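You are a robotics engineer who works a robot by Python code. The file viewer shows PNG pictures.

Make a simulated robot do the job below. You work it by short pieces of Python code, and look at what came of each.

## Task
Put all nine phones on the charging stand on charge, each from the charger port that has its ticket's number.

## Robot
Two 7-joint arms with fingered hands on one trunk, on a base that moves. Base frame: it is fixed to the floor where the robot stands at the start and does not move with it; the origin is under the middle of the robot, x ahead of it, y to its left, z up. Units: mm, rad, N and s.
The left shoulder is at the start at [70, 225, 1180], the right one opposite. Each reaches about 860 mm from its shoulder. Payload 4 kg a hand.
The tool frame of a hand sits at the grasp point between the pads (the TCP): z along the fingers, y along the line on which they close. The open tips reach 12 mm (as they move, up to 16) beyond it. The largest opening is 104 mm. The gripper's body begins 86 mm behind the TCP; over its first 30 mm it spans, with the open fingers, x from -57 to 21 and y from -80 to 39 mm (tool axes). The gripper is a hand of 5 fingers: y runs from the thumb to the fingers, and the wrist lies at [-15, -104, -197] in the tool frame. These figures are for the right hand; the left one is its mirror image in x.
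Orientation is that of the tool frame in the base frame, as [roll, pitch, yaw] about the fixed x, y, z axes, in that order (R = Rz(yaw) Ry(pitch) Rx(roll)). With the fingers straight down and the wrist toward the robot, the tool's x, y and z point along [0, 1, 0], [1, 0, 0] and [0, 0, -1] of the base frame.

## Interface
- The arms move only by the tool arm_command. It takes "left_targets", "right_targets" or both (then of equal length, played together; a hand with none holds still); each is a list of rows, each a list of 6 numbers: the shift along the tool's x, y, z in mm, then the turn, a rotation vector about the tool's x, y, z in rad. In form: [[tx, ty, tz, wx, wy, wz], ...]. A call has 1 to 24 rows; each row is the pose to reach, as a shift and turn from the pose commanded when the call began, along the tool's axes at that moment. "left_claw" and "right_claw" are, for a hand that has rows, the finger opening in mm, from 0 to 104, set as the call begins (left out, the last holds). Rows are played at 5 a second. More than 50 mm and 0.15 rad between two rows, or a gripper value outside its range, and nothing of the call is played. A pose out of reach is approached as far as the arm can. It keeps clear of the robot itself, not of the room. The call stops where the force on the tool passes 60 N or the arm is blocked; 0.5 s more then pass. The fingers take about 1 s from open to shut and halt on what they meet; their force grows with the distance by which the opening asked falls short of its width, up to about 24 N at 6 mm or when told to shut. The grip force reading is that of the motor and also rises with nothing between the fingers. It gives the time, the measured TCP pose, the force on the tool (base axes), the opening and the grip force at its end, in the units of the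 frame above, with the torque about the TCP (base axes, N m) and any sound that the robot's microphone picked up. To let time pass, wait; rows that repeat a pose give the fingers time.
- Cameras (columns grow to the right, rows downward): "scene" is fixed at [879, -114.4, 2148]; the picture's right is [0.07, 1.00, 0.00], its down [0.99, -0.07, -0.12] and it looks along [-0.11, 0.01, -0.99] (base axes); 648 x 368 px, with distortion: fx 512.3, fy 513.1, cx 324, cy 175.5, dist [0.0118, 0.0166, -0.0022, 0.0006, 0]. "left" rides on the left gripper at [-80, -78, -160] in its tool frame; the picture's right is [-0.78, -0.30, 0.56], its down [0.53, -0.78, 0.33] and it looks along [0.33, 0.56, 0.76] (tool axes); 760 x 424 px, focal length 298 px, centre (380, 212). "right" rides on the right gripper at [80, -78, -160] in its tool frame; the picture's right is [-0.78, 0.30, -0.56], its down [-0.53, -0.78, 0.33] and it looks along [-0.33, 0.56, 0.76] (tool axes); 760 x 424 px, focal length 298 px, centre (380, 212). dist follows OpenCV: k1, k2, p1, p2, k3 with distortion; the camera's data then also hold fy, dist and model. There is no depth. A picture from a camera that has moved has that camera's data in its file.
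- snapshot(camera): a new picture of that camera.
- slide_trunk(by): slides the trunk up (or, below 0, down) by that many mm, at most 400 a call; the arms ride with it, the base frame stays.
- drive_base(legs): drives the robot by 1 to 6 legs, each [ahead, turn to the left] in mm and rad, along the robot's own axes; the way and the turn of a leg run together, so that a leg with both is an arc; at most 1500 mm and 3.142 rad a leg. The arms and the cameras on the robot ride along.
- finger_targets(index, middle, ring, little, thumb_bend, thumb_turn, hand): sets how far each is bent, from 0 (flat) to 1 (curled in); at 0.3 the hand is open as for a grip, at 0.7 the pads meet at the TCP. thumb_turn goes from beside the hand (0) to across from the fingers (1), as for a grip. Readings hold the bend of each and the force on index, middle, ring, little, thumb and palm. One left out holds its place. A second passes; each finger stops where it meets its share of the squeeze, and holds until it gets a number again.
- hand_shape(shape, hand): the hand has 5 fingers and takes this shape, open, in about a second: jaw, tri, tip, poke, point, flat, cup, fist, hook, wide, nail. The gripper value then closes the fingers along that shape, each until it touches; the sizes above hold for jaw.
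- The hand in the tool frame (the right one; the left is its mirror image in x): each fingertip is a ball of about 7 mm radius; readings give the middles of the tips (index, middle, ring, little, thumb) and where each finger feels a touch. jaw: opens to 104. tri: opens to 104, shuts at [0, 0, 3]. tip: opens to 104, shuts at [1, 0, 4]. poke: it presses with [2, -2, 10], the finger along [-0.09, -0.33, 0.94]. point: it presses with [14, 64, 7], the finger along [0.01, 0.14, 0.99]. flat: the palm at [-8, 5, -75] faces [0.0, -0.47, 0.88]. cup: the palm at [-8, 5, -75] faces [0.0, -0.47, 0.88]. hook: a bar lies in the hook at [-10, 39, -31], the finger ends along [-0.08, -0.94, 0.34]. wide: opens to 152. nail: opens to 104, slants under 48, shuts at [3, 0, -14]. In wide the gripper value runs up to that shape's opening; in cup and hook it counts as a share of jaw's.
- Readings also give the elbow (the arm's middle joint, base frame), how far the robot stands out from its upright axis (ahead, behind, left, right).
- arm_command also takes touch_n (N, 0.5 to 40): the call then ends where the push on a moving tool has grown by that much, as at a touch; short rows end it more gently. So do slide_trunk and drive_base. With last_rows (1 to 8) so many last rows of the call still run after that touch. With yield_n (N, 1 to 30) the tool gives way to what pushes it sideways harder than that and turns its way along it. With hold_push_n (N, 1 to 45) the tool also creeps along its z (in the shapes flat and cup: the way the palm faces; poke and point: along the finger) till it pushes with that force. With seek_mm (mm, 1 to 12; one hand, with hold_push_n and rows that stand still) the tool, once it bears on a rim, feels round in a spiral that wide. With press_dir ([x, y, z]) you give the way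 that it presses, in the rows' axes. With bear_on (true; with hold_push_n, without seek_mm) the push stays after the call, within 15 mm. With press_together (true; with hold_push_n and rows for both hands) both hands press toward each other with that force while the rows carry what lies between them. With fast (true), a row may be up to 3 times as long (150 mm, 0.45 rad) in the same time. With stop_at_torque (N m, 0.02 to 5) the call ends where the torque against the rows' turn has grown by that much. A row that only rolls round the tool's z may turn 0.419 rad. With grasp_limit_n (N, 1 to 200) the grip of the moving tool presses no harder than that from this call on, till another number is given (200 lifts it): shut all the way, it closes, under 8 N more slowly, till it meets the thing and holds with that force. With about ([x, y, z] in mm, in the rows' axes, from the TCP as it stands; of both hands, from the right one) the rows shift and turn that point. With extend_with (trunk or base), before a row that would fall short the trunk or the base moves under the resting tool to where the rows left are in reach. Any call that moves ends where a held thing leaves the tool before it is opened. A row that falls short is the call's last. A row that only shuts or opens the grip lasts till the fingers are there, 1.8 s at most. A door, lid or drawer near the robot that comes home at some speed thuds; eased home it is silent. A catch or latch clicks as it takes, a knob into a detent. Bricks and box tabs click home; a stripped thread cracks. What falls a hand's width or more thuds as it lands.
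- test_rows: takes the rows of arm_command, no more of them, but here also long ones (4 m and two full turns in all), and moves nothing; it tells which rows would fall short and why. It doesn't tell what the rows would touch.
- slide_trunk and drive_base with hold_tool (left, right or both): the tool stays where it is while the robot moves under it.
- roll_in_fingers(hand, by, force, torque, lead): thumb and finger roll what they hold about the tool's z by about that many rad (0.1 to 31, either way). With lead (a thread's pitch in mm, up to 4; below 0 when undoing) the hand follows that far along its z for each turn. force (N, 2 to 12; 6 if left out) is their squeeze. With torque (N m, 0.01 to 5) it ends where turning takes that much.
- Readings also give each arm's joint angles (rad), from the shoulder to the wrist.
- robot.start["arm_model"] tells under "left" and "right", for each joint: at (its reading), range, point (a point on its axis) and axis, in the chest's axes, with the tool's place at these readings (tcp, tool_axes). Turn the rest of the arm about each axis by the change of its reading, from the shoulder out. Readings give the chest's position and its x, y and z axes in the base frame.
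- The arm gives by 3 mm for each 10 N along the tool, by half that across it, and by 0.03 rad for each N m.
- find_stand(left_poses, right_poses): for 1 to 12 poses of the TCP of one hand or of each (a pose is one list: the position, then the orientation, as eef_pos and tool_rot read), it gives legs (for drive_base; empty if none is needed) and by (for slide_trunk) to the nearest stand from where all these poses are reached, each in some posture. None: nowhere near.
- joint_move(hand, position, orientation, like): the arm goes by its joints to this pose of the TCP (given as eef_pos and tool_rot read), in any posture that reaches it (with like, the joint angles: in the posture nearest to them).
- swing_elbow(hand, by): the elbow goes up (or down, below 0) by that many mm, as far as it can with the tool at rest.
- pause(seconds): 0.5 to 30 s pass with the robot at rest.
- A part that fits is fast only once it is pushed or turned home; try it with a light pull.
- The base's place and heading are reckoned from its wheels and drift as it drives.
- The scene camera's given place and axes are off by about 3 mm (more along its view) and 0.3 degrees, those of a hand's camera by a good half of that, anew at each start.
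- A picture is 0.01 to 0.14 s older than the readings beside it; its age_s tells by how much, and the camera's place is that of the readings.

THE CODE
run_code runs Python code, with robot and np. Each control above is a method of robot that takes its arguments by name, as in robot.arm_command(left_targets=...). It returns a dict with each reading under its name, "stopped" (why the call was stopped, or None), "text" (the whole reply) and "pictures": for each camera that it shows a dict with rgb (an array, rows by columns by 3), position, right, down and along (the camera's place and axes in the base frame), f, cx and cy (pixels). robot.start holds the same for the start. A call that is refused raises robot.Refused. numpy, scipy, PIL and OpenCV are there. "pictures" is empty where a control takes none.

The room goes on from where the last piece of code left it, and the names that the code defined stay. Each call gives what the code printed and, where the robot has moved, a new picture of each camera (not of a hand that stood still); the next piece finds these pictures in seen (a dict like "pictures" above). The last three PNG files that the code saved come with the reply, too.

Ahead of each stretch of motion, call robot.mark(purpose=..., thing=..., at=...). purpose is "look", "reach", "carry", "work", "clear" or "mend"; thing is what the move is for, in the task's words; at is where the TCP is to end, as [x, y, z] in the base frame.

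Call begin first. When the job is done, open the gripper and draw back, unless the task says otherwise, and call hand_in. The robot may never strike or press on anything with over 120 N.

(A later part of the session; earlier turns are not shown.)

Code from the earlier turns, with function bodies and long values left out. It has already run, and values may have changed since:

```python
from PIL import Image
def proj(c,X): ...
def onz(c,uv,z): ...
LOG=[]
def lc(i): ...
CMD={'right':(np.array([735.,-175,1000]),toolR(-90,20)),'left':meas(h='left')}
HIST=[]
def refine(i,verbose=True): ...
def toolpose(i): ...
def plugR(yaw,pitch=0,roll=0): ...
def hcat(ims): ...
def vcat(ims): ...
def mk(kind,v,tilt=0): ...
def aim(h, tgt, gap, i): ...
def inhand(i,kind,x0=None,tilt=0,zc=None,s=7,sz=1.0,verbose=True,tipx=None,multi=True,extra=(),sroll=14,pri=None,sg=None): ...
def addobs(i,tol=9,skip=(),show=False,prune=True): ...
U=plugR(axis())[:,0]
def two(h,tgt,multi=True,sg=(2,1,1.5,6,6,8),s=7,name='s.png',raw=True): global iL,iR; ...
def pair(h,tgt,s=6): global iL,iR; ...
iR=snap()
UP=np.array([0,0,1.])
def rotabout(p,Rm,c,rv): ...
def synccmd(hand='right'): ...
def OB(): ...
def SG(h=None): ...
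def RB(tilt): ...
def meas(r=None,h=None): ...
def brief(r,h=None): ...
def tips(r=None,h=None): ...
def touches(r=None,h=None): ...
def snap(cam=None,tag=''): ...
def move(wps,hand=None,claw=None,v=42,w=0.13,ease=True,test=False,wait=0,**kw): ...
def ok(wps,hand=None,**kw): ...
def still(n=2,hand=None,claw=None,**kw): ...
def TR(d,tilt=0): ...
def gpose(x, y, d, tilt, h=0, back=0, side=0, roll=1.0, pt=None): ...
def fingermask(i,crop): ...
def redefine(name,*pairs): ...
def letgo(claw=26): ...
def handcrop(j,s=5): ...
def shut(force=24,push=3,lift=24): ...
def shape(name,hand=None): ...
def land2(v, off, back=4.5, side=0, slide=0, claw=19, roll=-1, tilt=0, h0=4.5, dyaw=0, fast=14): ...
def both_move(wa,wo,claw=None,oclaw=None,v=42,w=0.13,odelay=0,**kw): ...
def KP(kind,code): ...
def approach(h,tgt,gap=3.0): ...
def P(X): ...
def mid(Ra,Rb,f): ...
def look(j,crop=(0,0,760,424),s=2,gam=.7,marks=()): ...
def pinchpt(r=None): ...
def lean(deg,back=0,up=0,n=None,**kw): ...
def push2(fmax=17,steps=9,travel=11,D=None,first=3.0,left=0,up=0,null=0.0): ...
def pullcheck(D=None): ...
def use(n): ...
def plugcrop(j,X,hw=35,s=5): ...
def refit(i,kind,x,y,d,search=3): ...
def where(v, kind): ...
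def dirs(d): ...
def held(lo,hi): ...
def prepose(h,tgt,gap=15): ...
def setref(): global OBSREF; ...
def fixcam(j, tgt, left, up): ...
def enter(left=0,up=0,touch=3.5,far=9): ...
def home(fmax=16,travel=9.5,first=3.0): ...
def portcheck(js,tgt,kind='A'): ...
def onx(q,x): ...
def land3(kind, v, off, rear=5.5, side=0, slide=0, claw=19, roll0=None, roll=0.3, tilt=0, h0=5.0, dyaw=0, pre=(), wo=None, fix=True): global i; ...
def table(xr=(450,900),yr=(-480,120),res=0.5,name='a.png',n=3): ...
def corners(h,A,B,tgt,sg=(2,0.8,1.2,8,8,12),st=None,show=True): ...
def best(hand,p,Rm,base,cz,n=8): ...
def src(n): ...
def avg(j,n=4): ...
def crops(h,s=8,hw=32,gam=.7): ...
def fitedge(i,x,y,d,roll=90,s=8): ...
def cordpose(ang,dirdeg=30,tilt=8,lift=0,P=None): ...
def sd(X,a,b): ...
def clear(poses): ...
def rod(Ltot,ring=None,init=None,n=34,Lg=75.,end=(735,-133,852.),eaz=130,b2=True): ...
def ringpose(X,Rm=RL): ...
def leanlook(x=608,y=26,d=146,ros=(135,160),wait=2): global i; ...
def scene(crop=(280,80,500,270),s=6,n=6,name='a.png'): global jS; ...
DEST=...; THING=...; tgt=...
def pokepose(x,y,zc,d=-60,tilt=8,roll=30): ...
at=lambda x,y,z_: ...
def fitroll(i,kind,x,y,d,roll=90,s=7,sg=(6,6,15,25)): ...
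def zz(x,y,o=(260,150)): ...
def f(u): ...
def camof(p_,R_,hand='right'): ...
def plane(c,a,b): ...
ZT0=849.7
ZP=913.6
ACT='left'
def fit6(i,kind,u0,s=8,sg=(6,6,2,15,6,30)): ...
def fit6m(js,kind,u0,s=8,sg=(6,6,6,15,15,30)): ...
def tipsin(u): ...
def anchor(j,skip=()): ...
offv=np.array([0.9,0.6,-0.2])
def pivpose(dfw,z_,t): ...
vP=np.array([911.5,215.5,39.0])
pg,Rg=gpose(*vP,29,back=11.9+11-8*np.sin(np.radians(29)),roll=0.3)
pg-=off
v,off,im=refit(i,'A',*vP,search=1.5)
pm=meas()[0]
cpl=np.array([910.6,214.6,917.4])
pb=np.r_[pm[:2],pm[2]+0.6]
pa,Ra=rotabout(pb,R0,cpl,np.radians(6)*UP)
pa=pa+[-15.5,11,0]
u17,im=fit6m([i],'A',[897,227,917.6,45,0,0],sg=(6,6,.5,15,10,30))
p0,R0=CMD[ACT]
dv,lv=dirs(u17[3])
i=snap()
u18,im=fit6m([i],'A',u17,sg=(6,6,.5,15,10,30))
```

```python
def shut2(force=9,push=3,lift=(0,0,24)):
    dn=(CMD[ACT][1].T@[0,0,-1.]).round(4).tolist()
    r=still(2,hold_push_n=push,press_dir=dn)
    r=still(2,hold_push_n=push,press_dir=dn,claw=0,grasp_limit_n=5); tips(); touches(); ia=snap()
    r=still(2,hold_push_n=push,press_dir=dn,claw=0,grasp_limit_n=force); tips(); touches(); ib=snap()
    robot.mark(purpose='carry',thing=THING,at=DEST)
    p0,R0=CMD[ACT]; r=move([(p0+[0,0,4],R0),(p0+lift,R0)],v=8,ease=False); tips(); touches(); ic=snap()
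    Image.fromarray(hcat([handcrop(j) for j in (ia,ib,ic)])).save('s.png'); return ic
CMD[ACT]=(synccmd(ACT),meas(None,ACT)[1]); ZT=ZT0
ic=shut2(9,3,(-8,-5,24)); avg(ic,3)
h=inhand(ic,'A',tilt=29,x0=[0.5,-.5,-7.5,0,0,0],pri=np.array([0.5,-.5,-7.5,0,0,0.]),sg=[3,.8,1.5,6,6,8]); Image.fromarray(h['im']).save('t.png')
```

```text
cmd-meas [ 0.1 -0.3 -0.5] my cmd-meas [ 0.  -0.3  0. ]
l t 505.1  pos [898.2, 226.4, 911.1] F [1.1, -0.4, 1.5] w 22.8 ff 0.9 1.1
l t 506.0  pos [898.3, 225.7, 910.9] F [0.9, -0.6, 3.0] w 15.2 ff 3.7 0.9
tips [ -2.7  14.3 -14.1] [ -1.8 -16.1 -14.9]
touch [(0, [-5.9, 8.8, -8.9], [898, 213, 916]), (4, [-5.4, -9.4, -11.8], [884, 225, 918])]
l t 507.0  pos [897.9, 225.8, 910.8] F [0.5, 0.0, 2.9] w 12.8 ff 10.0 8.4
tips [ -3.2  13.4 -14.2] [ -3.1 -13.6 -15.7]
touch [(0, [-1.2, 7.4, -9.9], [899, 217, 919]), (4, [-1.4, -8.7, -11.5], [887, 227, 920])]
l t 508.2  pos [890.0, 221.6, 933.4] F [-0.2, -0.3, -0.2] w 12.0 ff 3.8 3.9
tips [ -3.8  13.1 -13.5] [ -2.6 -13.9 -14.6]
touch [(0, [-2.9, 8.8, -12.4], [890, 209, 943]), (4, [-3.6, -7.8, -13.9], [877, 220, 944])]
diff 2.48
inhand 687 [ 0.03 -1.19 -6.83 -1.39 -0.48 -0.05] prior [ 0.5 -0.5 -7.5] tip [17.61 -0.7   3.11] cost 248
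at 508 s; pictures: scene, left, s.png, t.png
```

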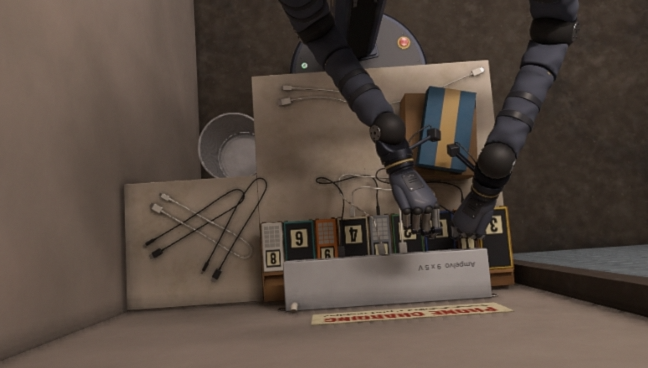

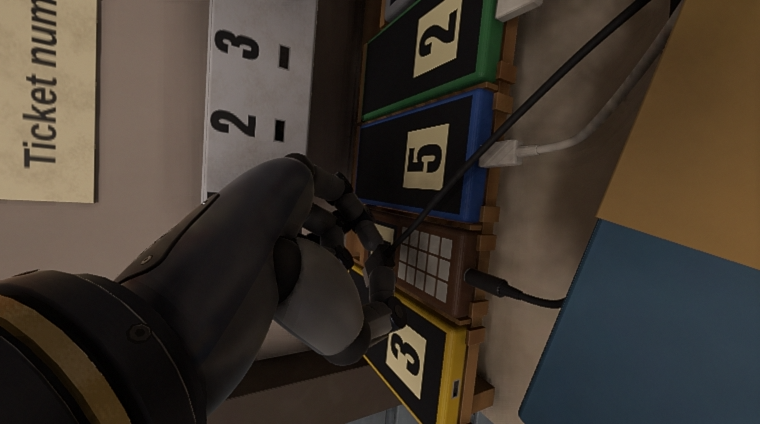

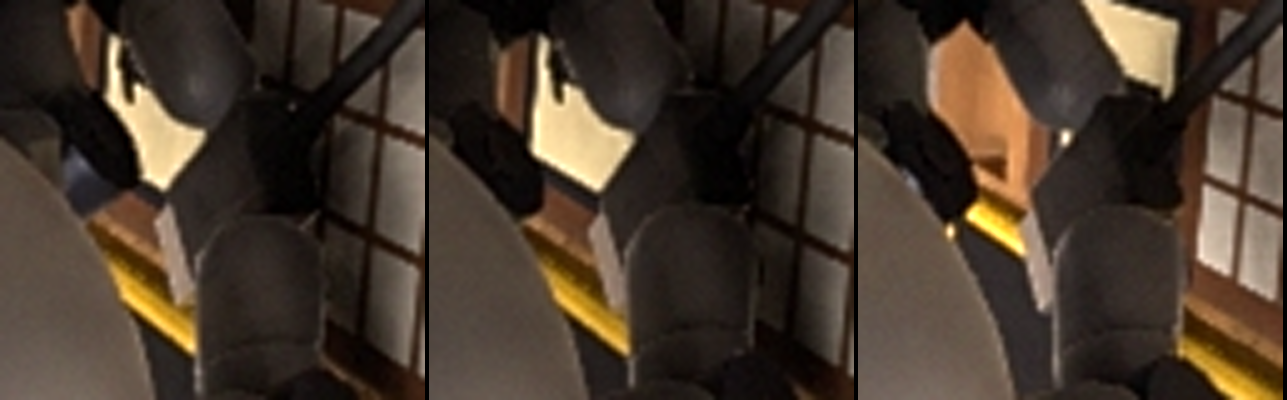

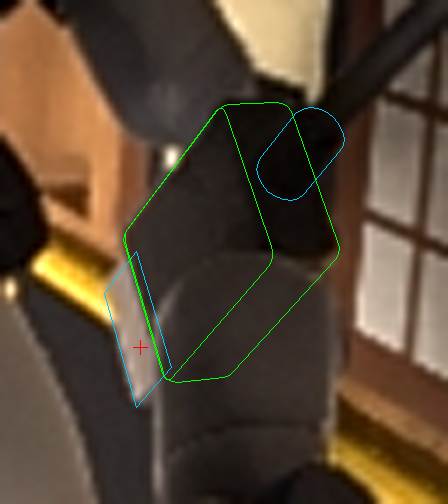

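```python
h=mk('A',np.array([0,-1.0,-7.2,0,0,0.]),29)
pp,Rp_=prepose(h,tgt,12); pp=pp-offv; print(pp)
W=[(np.array([884,203,970.]),TR(22,29)),(pp-6*U,Rp_),(pp,Rp_)]
if ok(W):
    r=move(W,v=13,w=0.1); tips(); touches(); h=two(h,tgt)
```

```text
[905.15 186.53 988.35]
l t 510.8  pos [905.7, 186.6, 986.8] F [-0.5, -0.5, -0.1] w 12.0 ff 4.0 3.9
tips [ -3.5  13.1 -13.8] [ -2.6 -13.9 -14.6]
touch [(0, [-1.6, 7.2, -11.5], [899, 179, 996]), (4, [-2.4, -9.6, -11.5], [898, 196, 996])]
fit2 [ 0.05 -0.61 -6.95  1.99  5.6  -1.24] tip [18.57 -1.31  1.07] cost 384
tip vs socket (in,left,up) [-11.4   0.3   0.6] roll,pitch-up,yaw [-1.2  5.2  1.7]
['p6', 't9', 't7', 't2', 't5', 't1', 's3'] 1
at 511 s; pictures: scene, left, s.png
```

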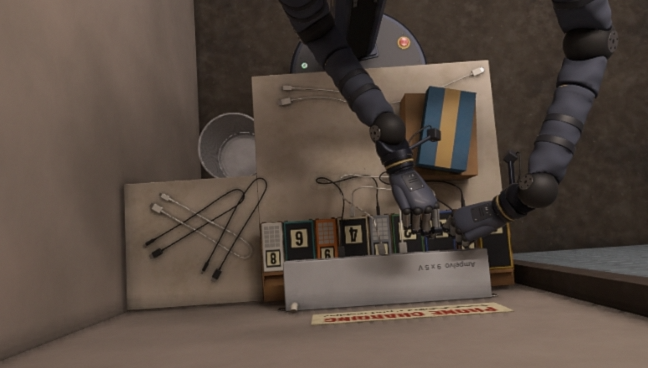

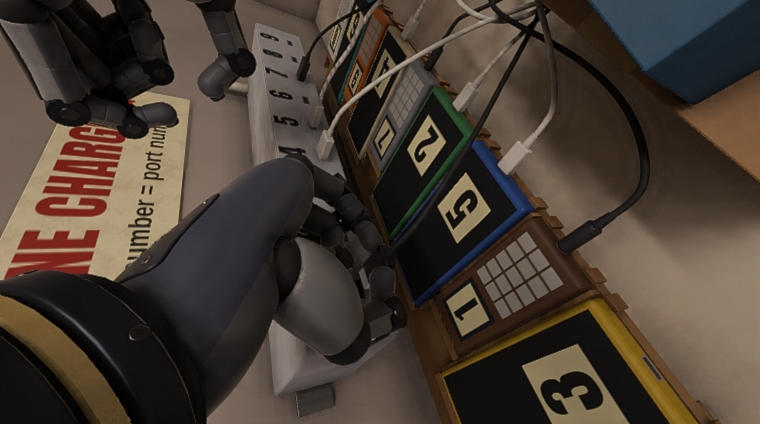

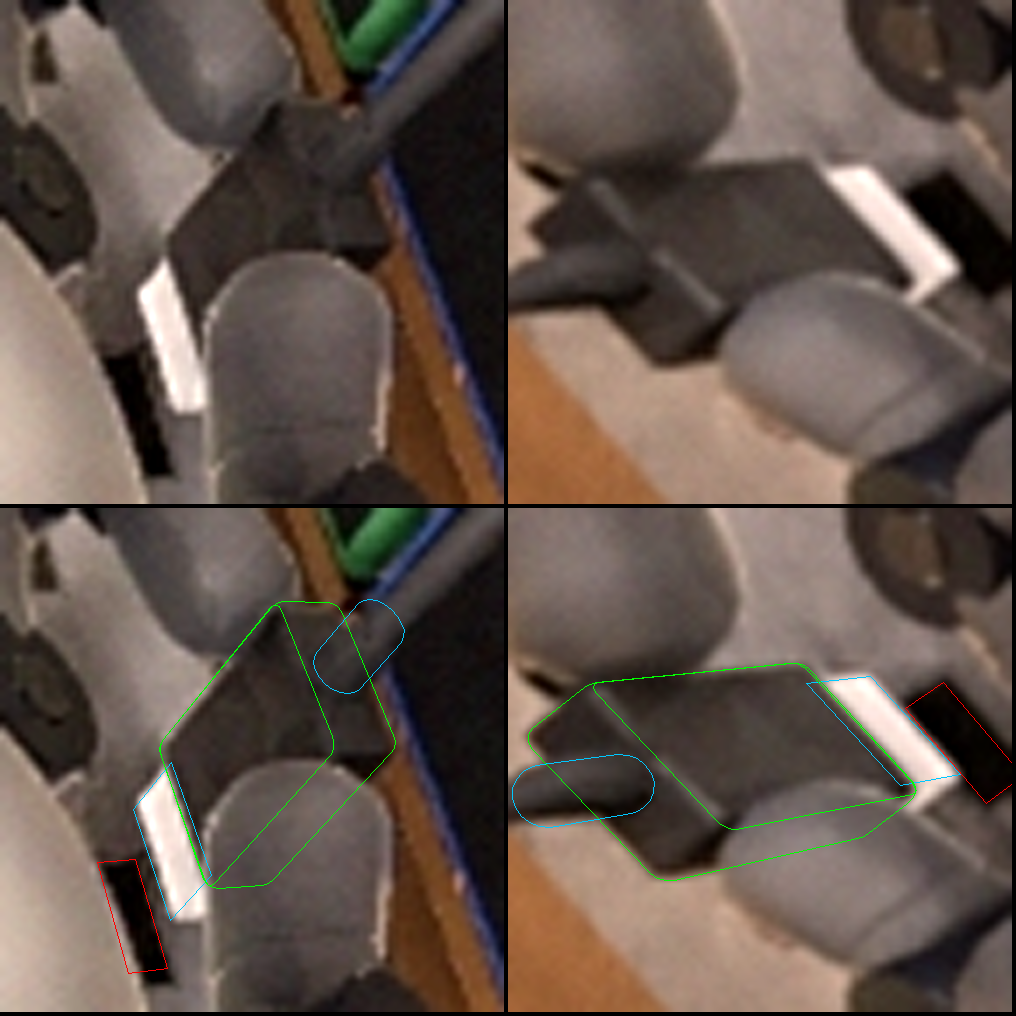

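```python
hq=dict(h); hq['R']=RB(32)@plugR(h['v'][3]*.7,0,h['v'][5]*.7)
robot.mark(purpose='work',thing=THING+' into port 1',at=[924,187,988])
p_,R_=aim(hq,tgt+[0,0.0,-0.6],2.6,iR); print(p_-CMD[ACT][0])
r=move([(p_-3*U,R_),(p_,R_)],v=7,w=0.07,touch_n=2.5); tips(); touches(); pair(h,tgt)
```

```text
[ 9.25  0.1  -2.23]
l t 512.4  pos [915.9, 187.5, 982.7] F [-1.1, 0.2, -0.5] w 11.9 ff 3.5 3.6
tips [ -3.2  11.8 -13.4] [ -2.6 -13.9 -14.6]
touch [(0, [-0.2, 6.2, -10.4], [910, 181, 991]), (4, [1.1, -8.6, -8.3], [913, 196, 990])]
tool [916.13 187.91 984.29] cmd [914.39 186.64 986.12]
tip vs socket (in,left,up) [-2.3  0.6 -1.2] roll,pitch-up,yaw [-0.3  8.7  0.5]
at 513 s; pictures: scene, left, s.png
```

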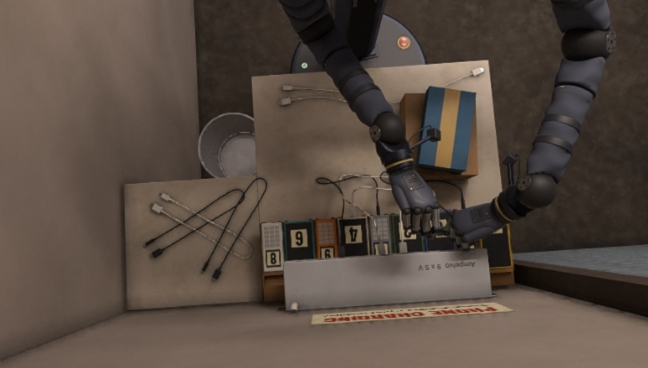

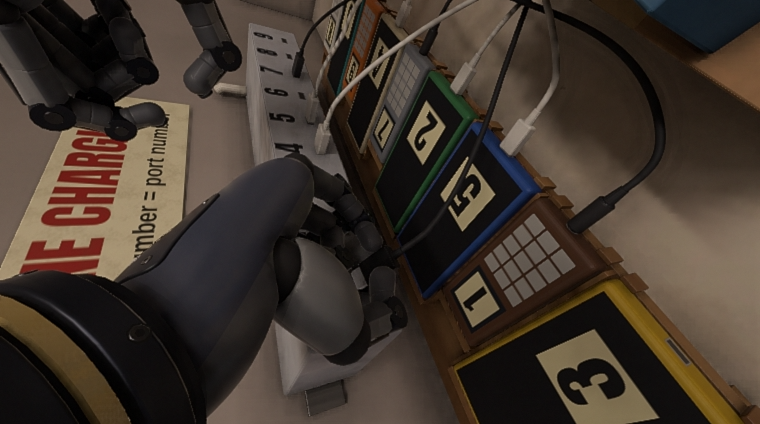

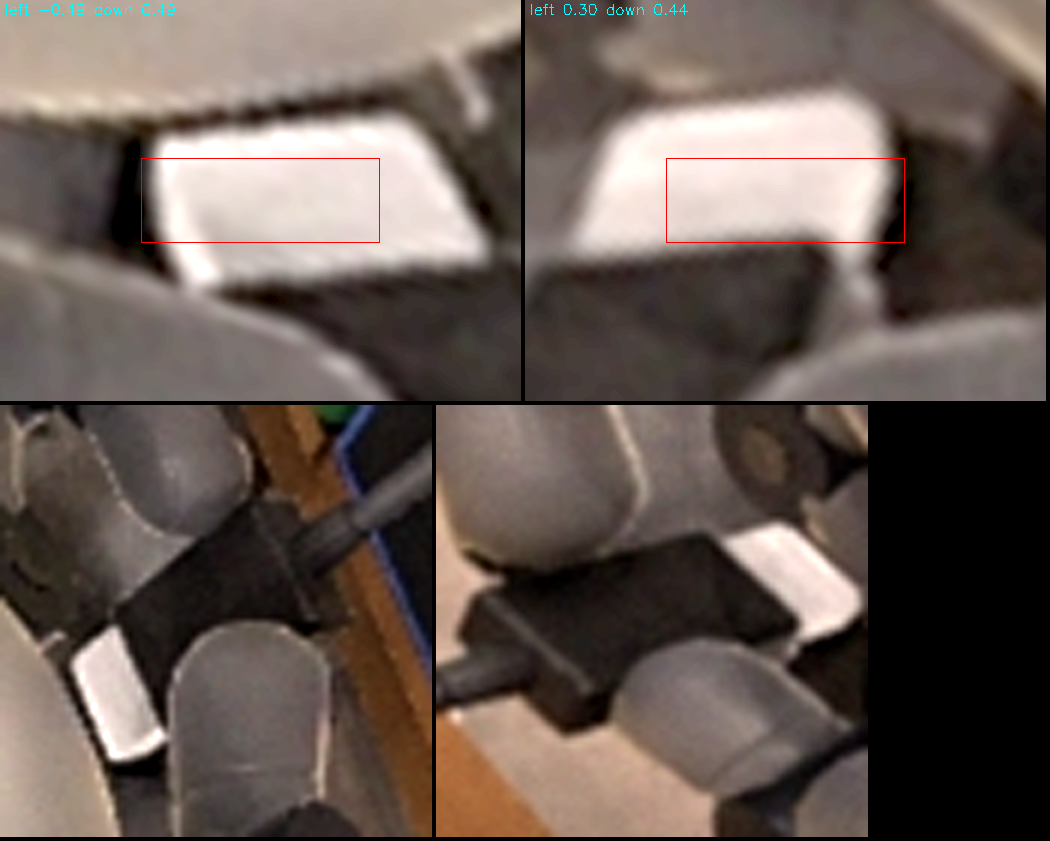

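```python
js=[k for k in range(640,len(LOG)) if LOG[k]['cam']=='left' and LOG[k]['r']['time'] in (478.3,510.8,512.4,493.8,492.1,484.8) ]
print([(k,LOG[k]['r']['time']) for k in js])
Image.fromarray(hcat([look(k,(430,0,680,230),3,gam=.5) for k in (646,iR)])).save('s.png')
F=np.array([[e['time'],*e['left_eef_pos'],*e['left_force'],*e['left_wrist_torque']] for e in HIST if e['time']>470]); np.set_printoptions(linewidth=200); print(F)
```

```text
[(646, 478.3), (654, 484.8), (656, 484.8), (663, 492.1), (665, 493.8), (667, 493.8), (668, 493.8), (669, 493.8), (690, 510.8), (692, 512.4)]
[[471.1  885.4  222.5  912.6    0.2    0.2    0.9   -0.02   0.    -0.01]
 [471.7  885.4  222.5  912.7    0.5    0.9    1.8    0.01   0.02   0.  ]
 [472.8  880.8  220.7  935.7   -0.6    0.1    0.6    0.01   0.05   0.03]
 [476.3  900.8  184.7  987.5    0.1    0.1    0.1    0.     0.02  -0.03]
 [478.3  900.7  184.5  987.3   -0.5   -0.7   -0.1    0.    -0.04   0.01]
 [479.8  912.2  186.5  986.6   -0.3    0.    -0.7    0.03  -0.01  -0.01]
 [482.2  916.3  185.9  983.5   -0.9    0.2   -1.4   -0.01  -0.02   0.01]
 [484.1  916.4  187.2  982.3   -0.5   -0.2    1.6   -0.01  -0.1   -0.04]
 [484.8  916.6  187.   982.4   -3.1    0.3    2.1   -0.04  -0.14  -0.03]
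 [487.8  923.3  186.4  957.1    0.1   -0.6   -0.2   -0.03  -0.01   0.  ]
 [489.2  923.2  187.2  968.1   -0.6   -0.8   -0.9    0.01  -0.05  -0.01]
 [490.9  909.8  186.1  992.8    0.    -0.5   -0.7   -0.01   0.01   0.03]
 [492.1  912.   186.   993.6    0.7   -0.1    0.1   -0.01  -0.03   0.01]
 [493.8  915.7  186.   993.2   -0.1    0.    -0.5    0.02   0.01   0.  ]
 [496.1  907.1  212.2  925.1  -10.6   -1.5    2.5    0.05  -0.67  -0.07]
 [497.2  901.5  205.8  921.9   -0.3    1.     0.1   -0.01   0.01   0.02]
 [498.7  901.1  205.7  911.1    1.    -0.1    1.9   -0.02   0.03  -0.03]
 [500.   900.8  205.9  911.6    0.1    0.5   -0.5   -0.03   0.    -0.01]
 [500.7  903.1  206.   911.8   -0.1    0.2    1.    -0.03  -0.01   0.  ]
 [502.2  887.4  215.6  911.3   -0.2   -0.3    0.2    0.03  -0.02  -0.02]
 [502.8  886.8  215.8  913.    -0.7    0.3    0.1    0.     0.01   0.  ]
 [504.5  897.8  226.7  911.1    1.1   -0.2    0.9   -0.04  -0.03  -0.02]
 [505.1  898.2  226.4  911.1    1.1   -0.4    1.5   -0.02   0.     0.01]
 [506.   898.3  225.7  910.9    0.9   -0.6    3.    -0.04   0.01   0.01]
 [507.   897.9  225.8  910.8    0.5    0.     2.9   -0.01   0.02  -0.03]
 [508.2  890.   221.6  933.4   -0.2   -0.3   -0.2    0.02  -0.03   0.01]
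 [510.8  905.7  186.6  986.8   -0.5   -0.5   -0.1   -0.02  -0.01   0.03]
 [512.4  915.9  187.5  982.7   -1.1    0.2   -0.5    0.07  -0.02  -0.01]]
at 513 s; pictures: s.png
```

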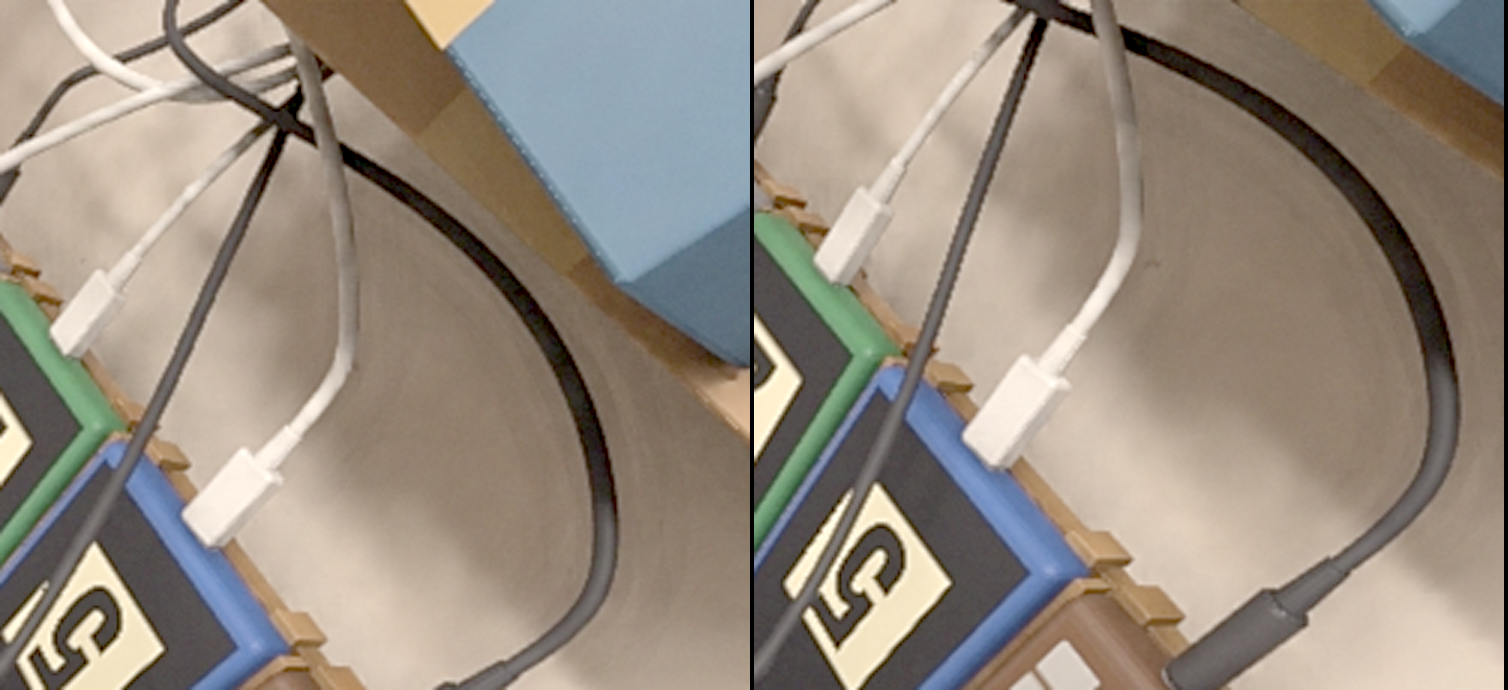

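```python
p0,R0=CMD[ACT]
W=[(p0-14*U+[0,1,-4],mid(R0,TR(15,30),.5)),(np.array([891,203,958.]),TR(25,29)),(np.array([889,226,930.]),TR(43,28)),(np.array([896,262,920.]),TR(52,28)),(np.array([905,300,918.]),TR(57,28))]
for p_,R_ in W: print(p_.round(),[(p_+R_@np.array(q)).round().astype(int).tolist() for q in ([49.6,15,-41.9],[0,48,-45],[-80,-78,-160])])
if ok(W):
    robot.mark(purpose='mend',thing='draw out slack in the cable for phone 1',at=[905,300,918])
    r=move(W,v=13,w=0.1); tips(); touches()
    ZT=ZP; i=snap(); avg(i,3); addobs(i); refine(i); pv,Rv=toolpose(i); X=pv+Rv@[0,-1,-6.5]
    u19,im=fit6m([i],'A',[*X,57,8,0],sg=(3,3,1.5,15,15,20)); tipsin(u19); Image.fromarray(hcat([im,handcrop(i,6)])).save('s.png')
```

```text
[900. 188. 982.] [[923, 175, 1044], [883, 137, 1020], [741, 247, 1078]]
[891. 203. 958.] [[918, 199, 1019], [892, 150, 997], [724, 211, 1059]]
[889. 226. 930.] [[917, 231, 990], [906, 176, 970], [729, 184, 1034]]
[896. 262. 920.] [[923, 272, 980], [921, 216, 960], [745, 195, 1024]]
[905. 300. 918.] [[931, 312, 978], [934, 256, 958], [760, 220, 1022]]
l t 515.2 stopped in row 1 (left hand): the held thing left the tool; the commanded pose is now the measured one pos [916.0, 187.7, 982.5] F [0.3, -0.4, 0.4] w 0.0 ff 0.0 0.1
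tips [ -3.7   3.9 -13.4] [ -2.6  -6.9 -15. ]
touch None
diff 2.6
pic 694 ['p6', 't7', 't2', 't1', 's3'] shift [ 1.7  1.6 -0.2] rot [-1.5 -0.5 -3.7] rms 0.21
fit [913.3 188.9 990.5  49.1   4.2   1.1] 57
tips in plug frame [array([-8.1,  2.7,  3.4]), array([0.5, 9.5, 4.7])] lowest 985.7
at 515 s; pictures: scene, left, s.png
```

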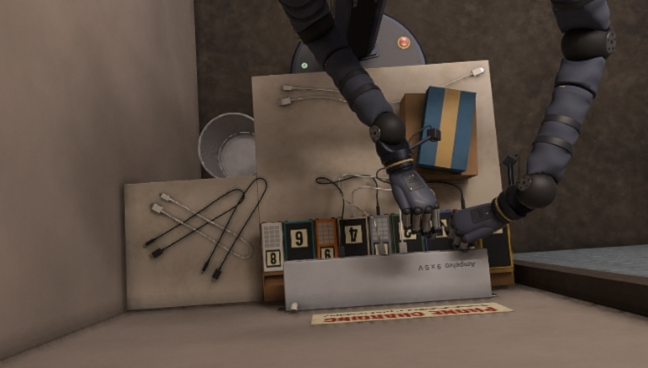

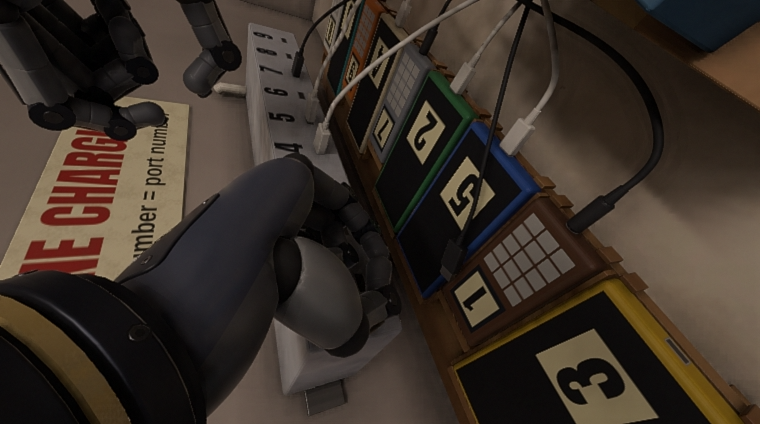

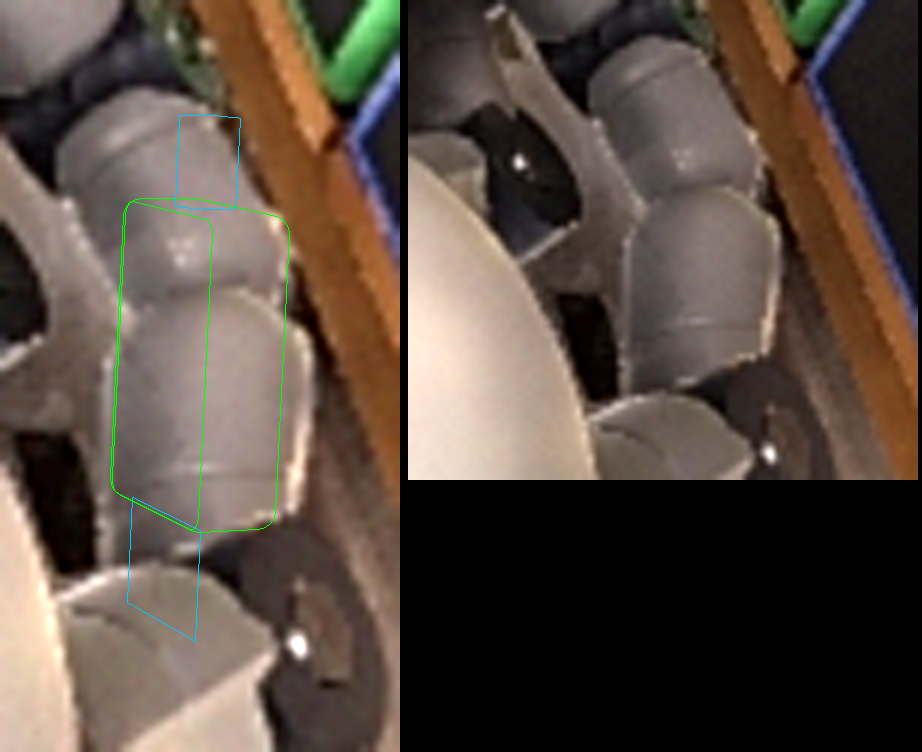

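```python
X=onz(lc(i),(452,258),918); print(X)
u20,im=fit6m([i],'A',[*X,30,0,0],sg=(6,6,1,15,10,30))
j2_=snap(OB()); avg(j2_,3); anchor(j2_); u_=np.clip(proj(lc(j2_),X).round().astype(int),[40,40],[720,384])
Image.fromarray(hcat([im,look(i,(410,200,510,300),6,gam=.5),look(j2_,(u_[0]-40,u_[1]-40,u_[0]+40,u_[1]+40),6,gam=.55)])).save('s.png')
```

```text
[925.65 184.05 918.  ]
fit [926.  182.7 917.2  17.3 -10.1  -5.1] 298
diff 1.73
at 515 s; pictures: s.png
```

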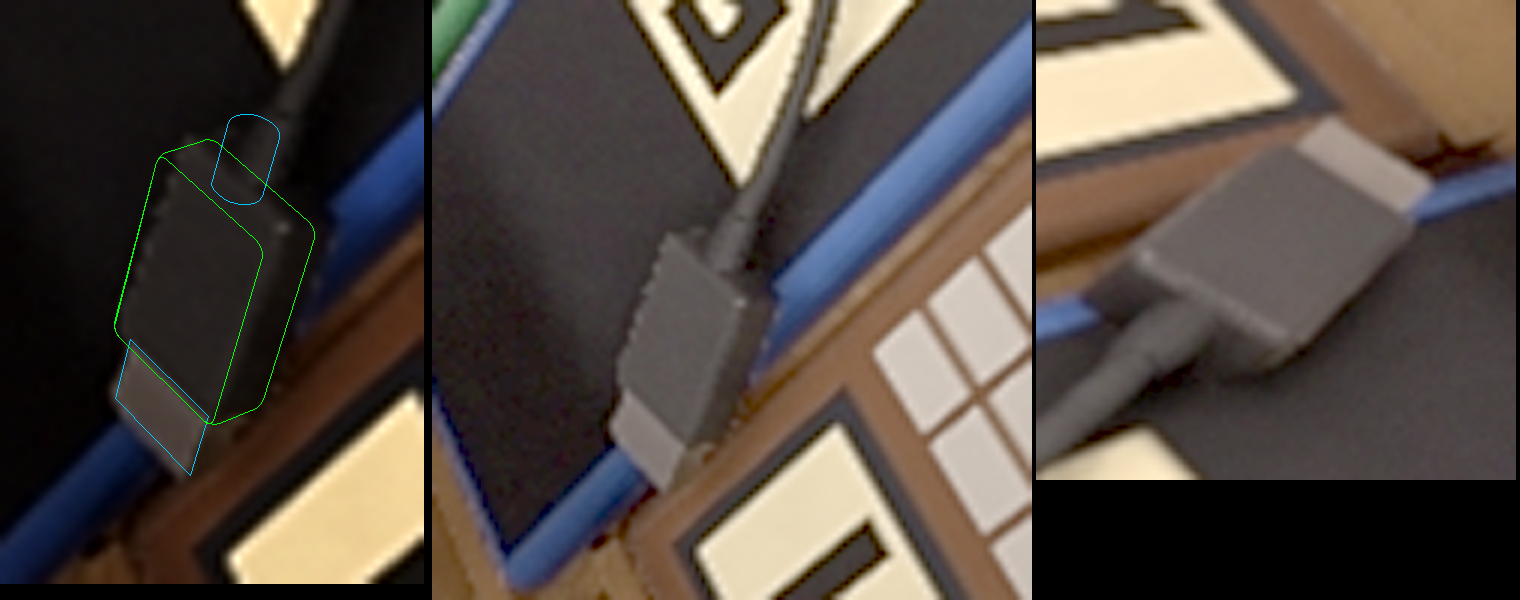

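```python
u21,im=fit6m([i,j2_],'A',[925,184,916.5,25,0,0],sg=(6,6,2,15,10,30))
cl,cr=lc(i),lc(j2_)
for q in ((742,215),(790,120),(825,20)):
    uu=(410+(q[0]-432)/6,200+q[1]/6); print([onz(cl,uu,z_).round(1) for z_ in (914,917)],[proj(cr,onz(cl,uu,z_)).round(1) for z_ in (914,917)])
Image.fromarray(vcat([im,look(j2_,(0,270,110,370),6,gam=.55)])).save('s.png')
```

```text
fit [923.6 183.2 917.   20.   -0.4  -0. ] 854
[array([909.2, 175.1, 914. ]), array([906.6, 176.9, 917. ])] [array([ 28.8, 323. ]), array([ 26.7, 319. ])]
[array([894.8, 171.3, 914. ]), array([892.4, 173.1, 917. ])] [array([  6.6, 338.4]), array([  4.5, 334. ])]
[array([882.4, 165.9, 914. ]), array([880.2, 167.8, 917. ])] [array([-12.7, 357.2]), array([-14.8, 352.3])]
at 515 s; pictures: s.png
```

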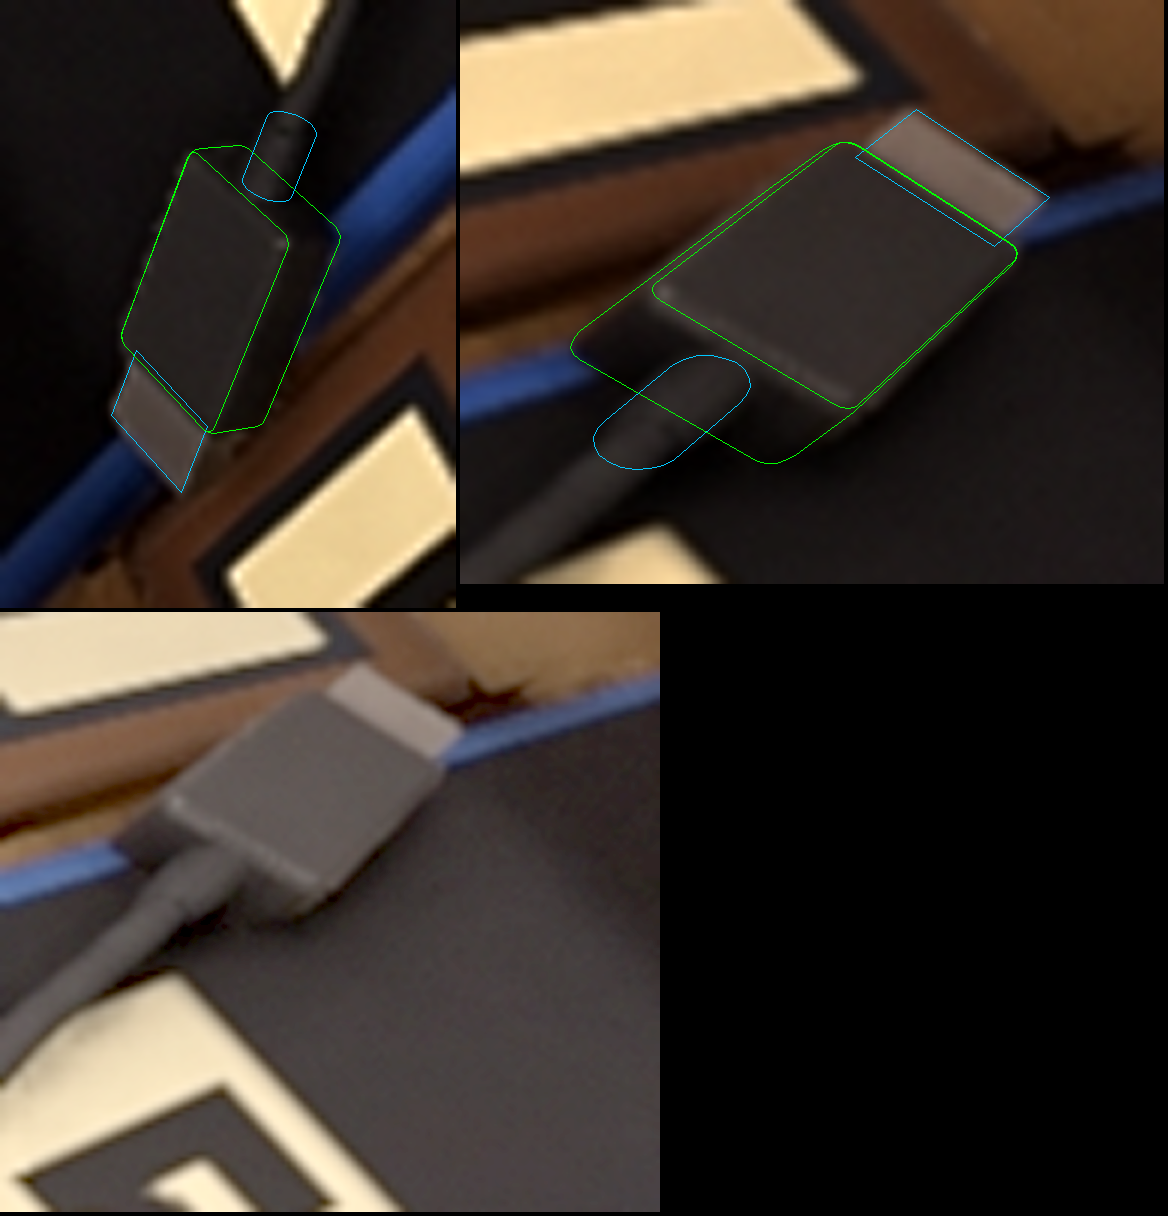

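```python
CMD[ACT]=(synccmd(ACT),meas(None,ACT)[1]); p0,R0=CMD[ACT]
pg,Rg=gpose(892.5,172.6,24,28,roll=0.3); off=np.array([1.3,1.0,0]); pg-=off
W=[(p0-14*U+[0,-2,-8],mid(R0,Rg,.2)),(pg+[-2,0,35],Rg),(pg+[0,0,10],Rg)]
for p_,R_ in W+[(pg,Rg)]: print(p_.round(),[(p_+off+R_@np.array(q)).round().astype(int).tolist() for q in ([49.6,15,-41.9],[35.6,25,-34.6],[-80,-78,-160])])
assert max((p_+off+R_@[49.6,15,-41.9])[0] for p_,R_ in W)<931 and ok(W+[(pg,Rg)])
robot.mark(purpose='mend',thing='draw out slack in the cable for phone 1',at=pg.round(0).tolist())
r=move(W,claw=13,v=18,w=0.1,grasp_limit_n=24)
r=move([(pg+[0,0,3],Rg),(pg+[0,0,-4],Rg)],v=4,ease=False,touch_n=2.0); tips(); touches()
i=snap(); avg(i,3); addobs(i); refine(i,False); u22,im=fit6m([i],'A',u21,sg=(6,6,.5,15,10,30)); tipsin(u22); Image.fromarray(hcat([im,look(i,(340,200,480,320),5,gam=.5)])).save('s.png')
```

```text
cmd-meas [-1.5 -0.3  1.9] my cmd-meas [0. 0. 0.]
[901. 185. 976.] [[923, 172, 1038], [916, 162, 1024], [746, 254, 1072]]
[895. 173. 945.] [[924, 171, 1005], [920, 158, 992], [731, 187, 1048]]
[897. 173. 920.] [[926, 171, 980], [922, 158, 967], [733, 187, 1023]]
[897. 173. 910.] [[926, 171, 970], [922, 158, 957], [733, 187, 1013]]
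l t 517.2  pos [897.8, 173.6, 919.1] F [-0.5, 0.2, 0.1] w 13.0 ff 0.1 0.0
l t 518.6 stopped in row 4 touch pos [897.7, 172.4, 911.7] F [0.9, 0.4, 1.5] w 13.1 ff 0.7 0.0
tips [ -3.3  14.6 -14.1] [ -2.6 -13.9 -14.6]
touch [(0, [-6.7, 9.4, -7.3], [893, 160, 915])]
diff 6.34
fit [924.4 182.  917.   19.7  -2.5  -1.4] 41
tips in plug frame [array([-34. , -15.9,   3.1]), array([-35.7,  12.5,   4.4])] lowest 912.6
at 519 s; pictures: scene, left, s.png
```

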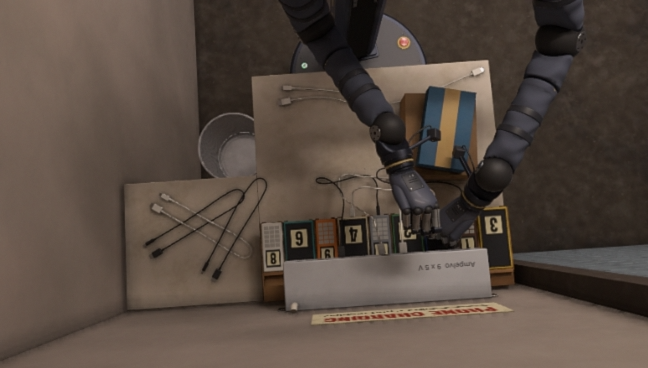

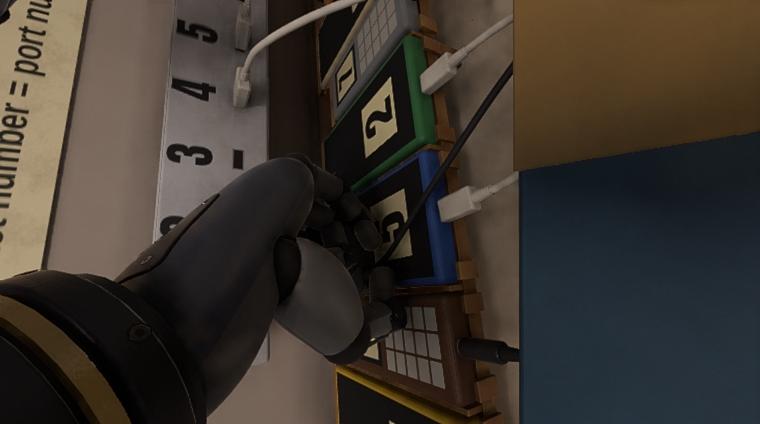

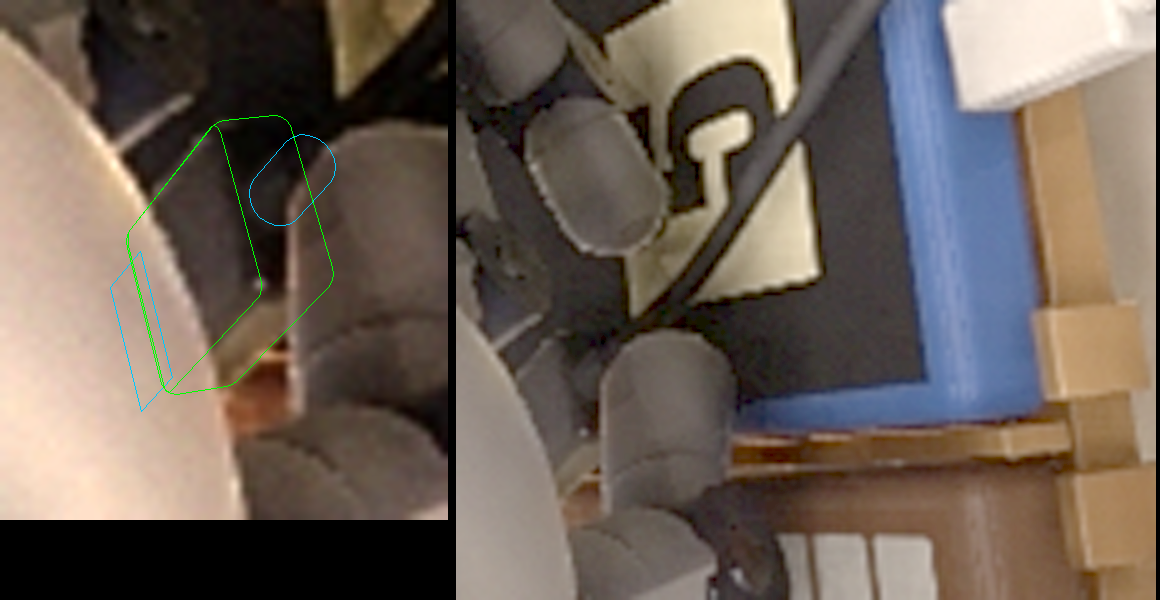

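```python
CMD[ACT]=(synccmd(ACT),meas(None,ACT)[1]); dn=(CMD[ACT][1].T@[0,0,-1.]).round(4).tolist()
r=still(3,hold_push_n=2,press_dir=dn,claw=0,grasp_limit_n=6); tips(); touches()
p0,R0=CMD[ACT]; W=[(p0+[0,0,4],R0)]
for x,y,d in ((883,204,38),(880,240,50),(884,271,57)):
    p_,R_=gpose(x,y,d,28,h=6,roll=0.3); W.append((p_-off,R_))
for p_,R_ in W: print(p_.round(),[(p_+off+R_@np.array(q)).round().astype(int).tolist() for q in ([49.6,15,-41.9],[0,48,-45],[-80,-78,-160])])
if ok(W):
    r=move(W,v=9,w=0.07,touch_n=3.5); tips(); touches()
    i=snap(); avg(i,3); addobs(i); refine(i,False); Image.fromarray(look(i,(300,160,520,330),5,gam=.5)).save('s.png')
```

```text
cmd-meas [-0.1  1.6 -0.8] my cmd-meas [-0.5  1.   0. ]
l t 520.3  pos [898.3, 173.3, 913.0] F [-0.7, -1.3, 3.3] w 0.0 ff 2.2 0.0
tips [ -5.2   4.  -13.4] [ -3.1  -8.  -15.4]
touch [(0, [-8.3, 7.0, -7.0], [891, 163, 915])]
[898. 173. 917.] [[928, 170, 977], [900, 122, 957], [735, 186, 1021]]
[887. 206. 916.] [[916, 210, 976], [901, 156, 956], [725, 179, 1019]]
[883. 243. 916.] [[911, 253, 976], [908, 197, 956], [731, 183, 1019]]
[887. 275. 916.] [[914, 288, 976], [917, 232, 956], [743, 196, 1019]]
l t 525.4  pos [886.3, 274.9, 913.5] F [0.0, -0.1, -0.6] w 0.0 ff 0.0 0.0
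tips [ -5.2   4.  -13.4] [ -3.1  -8.  -15.4]
touch None
diff 3.66
at 525 s; pictures: scene, left, s.png
```

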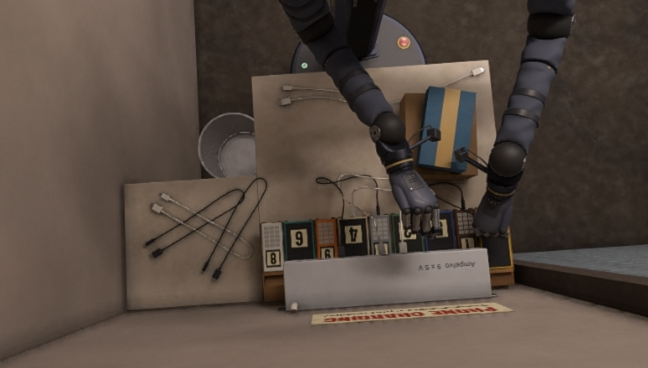

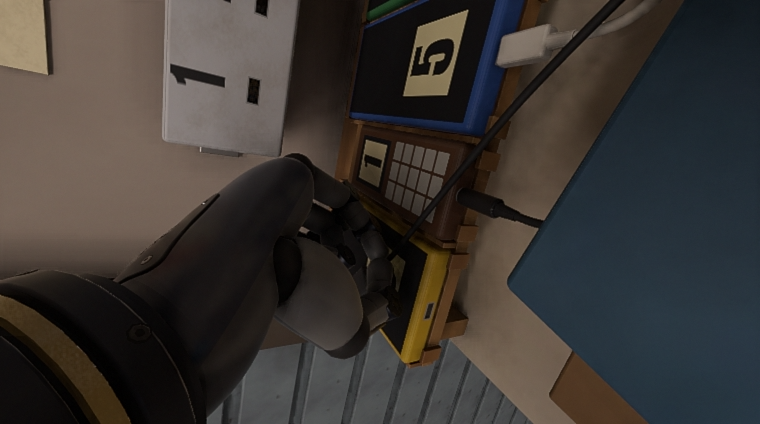

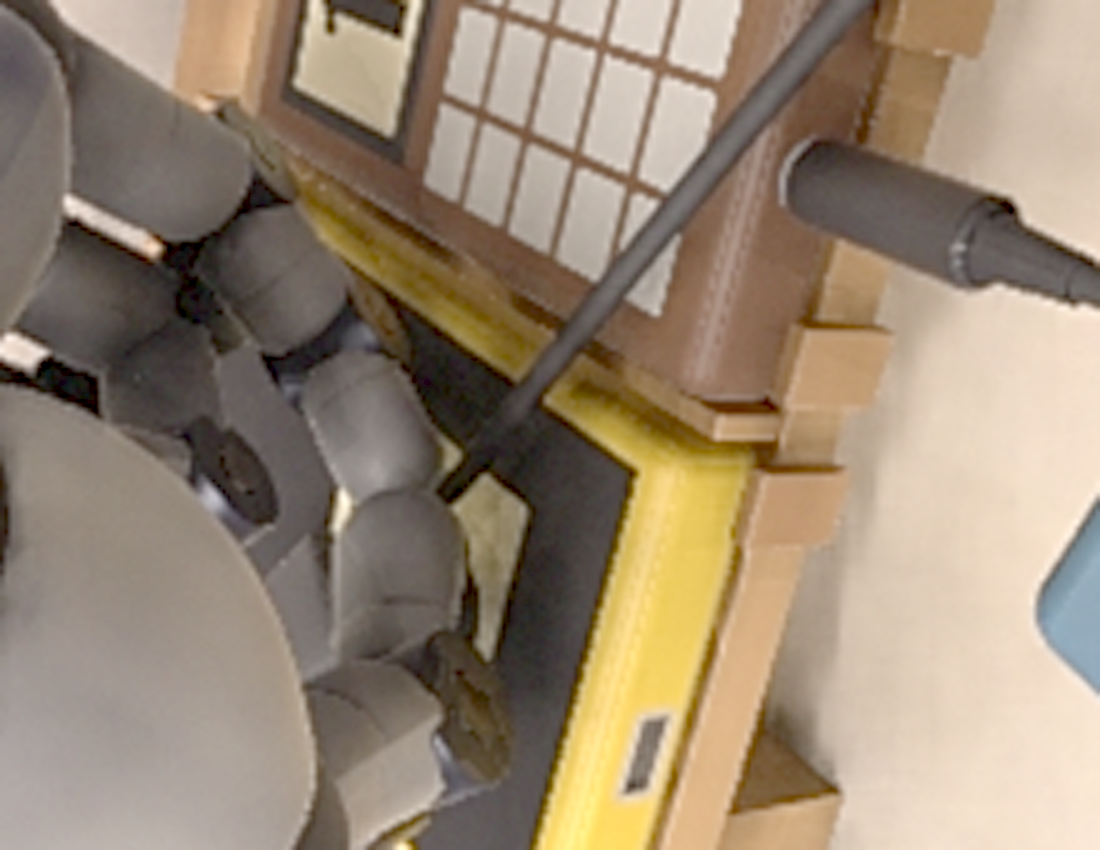

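```python
p0,R0=CMD[ACT]; dv,lv=dirs(54)
r=move([(p0+10*dv,R0),(p0+17*dv+[0,0,-2.5],R0)],v=6,touch_n=3.5); tips(); touches()
ia=snap(); r=still(2,claw=22,grasp_limit_n=24)
i=snap(); avg(i,3); addobs(i); refine(i,False); pv,Rv=toolpose(i); X=pv+Rv@pinchpt()+18*dv; X[2]=917.3
u23,im=fit6m([i],'A',[*X,55,0,0],sg=(8,8,.7,15,10,30)); tipsin(u23)
Image.fromarray(hcat([im,look(ia,(330,200,450,320),4,gam=.5),look(i,(330,200,450,320),4,gam=.5)])).save('s.png')
```

```text
l t 526.7  pos [897.3, 287.9, 911.4] F [-0.9, -0.3, 1.7] w 0.0 ff 1.3 0.0
tips [ -4.8   4.4 -14. ] [ -3.1  -9.3 -15.6]
touch [(0, [-7.1, 2.5, -7.1], [894, 279, 914])]
l t 528.2  pos [896.1, 288.1, 911.0] F [-0.4, -0.3, 0.9] w 21.8 ff 0.8 0.0
diff 5.45
fit [901.5 306.7 914.9 105.1  22.1   6.5] 1615
tips in plug frame [array([-28.4,   8. ,  19.2]), array([-3.4, 29.5,  7.3])] lowest 906.1
at 528 s; pictures: scene, left, s.png
```

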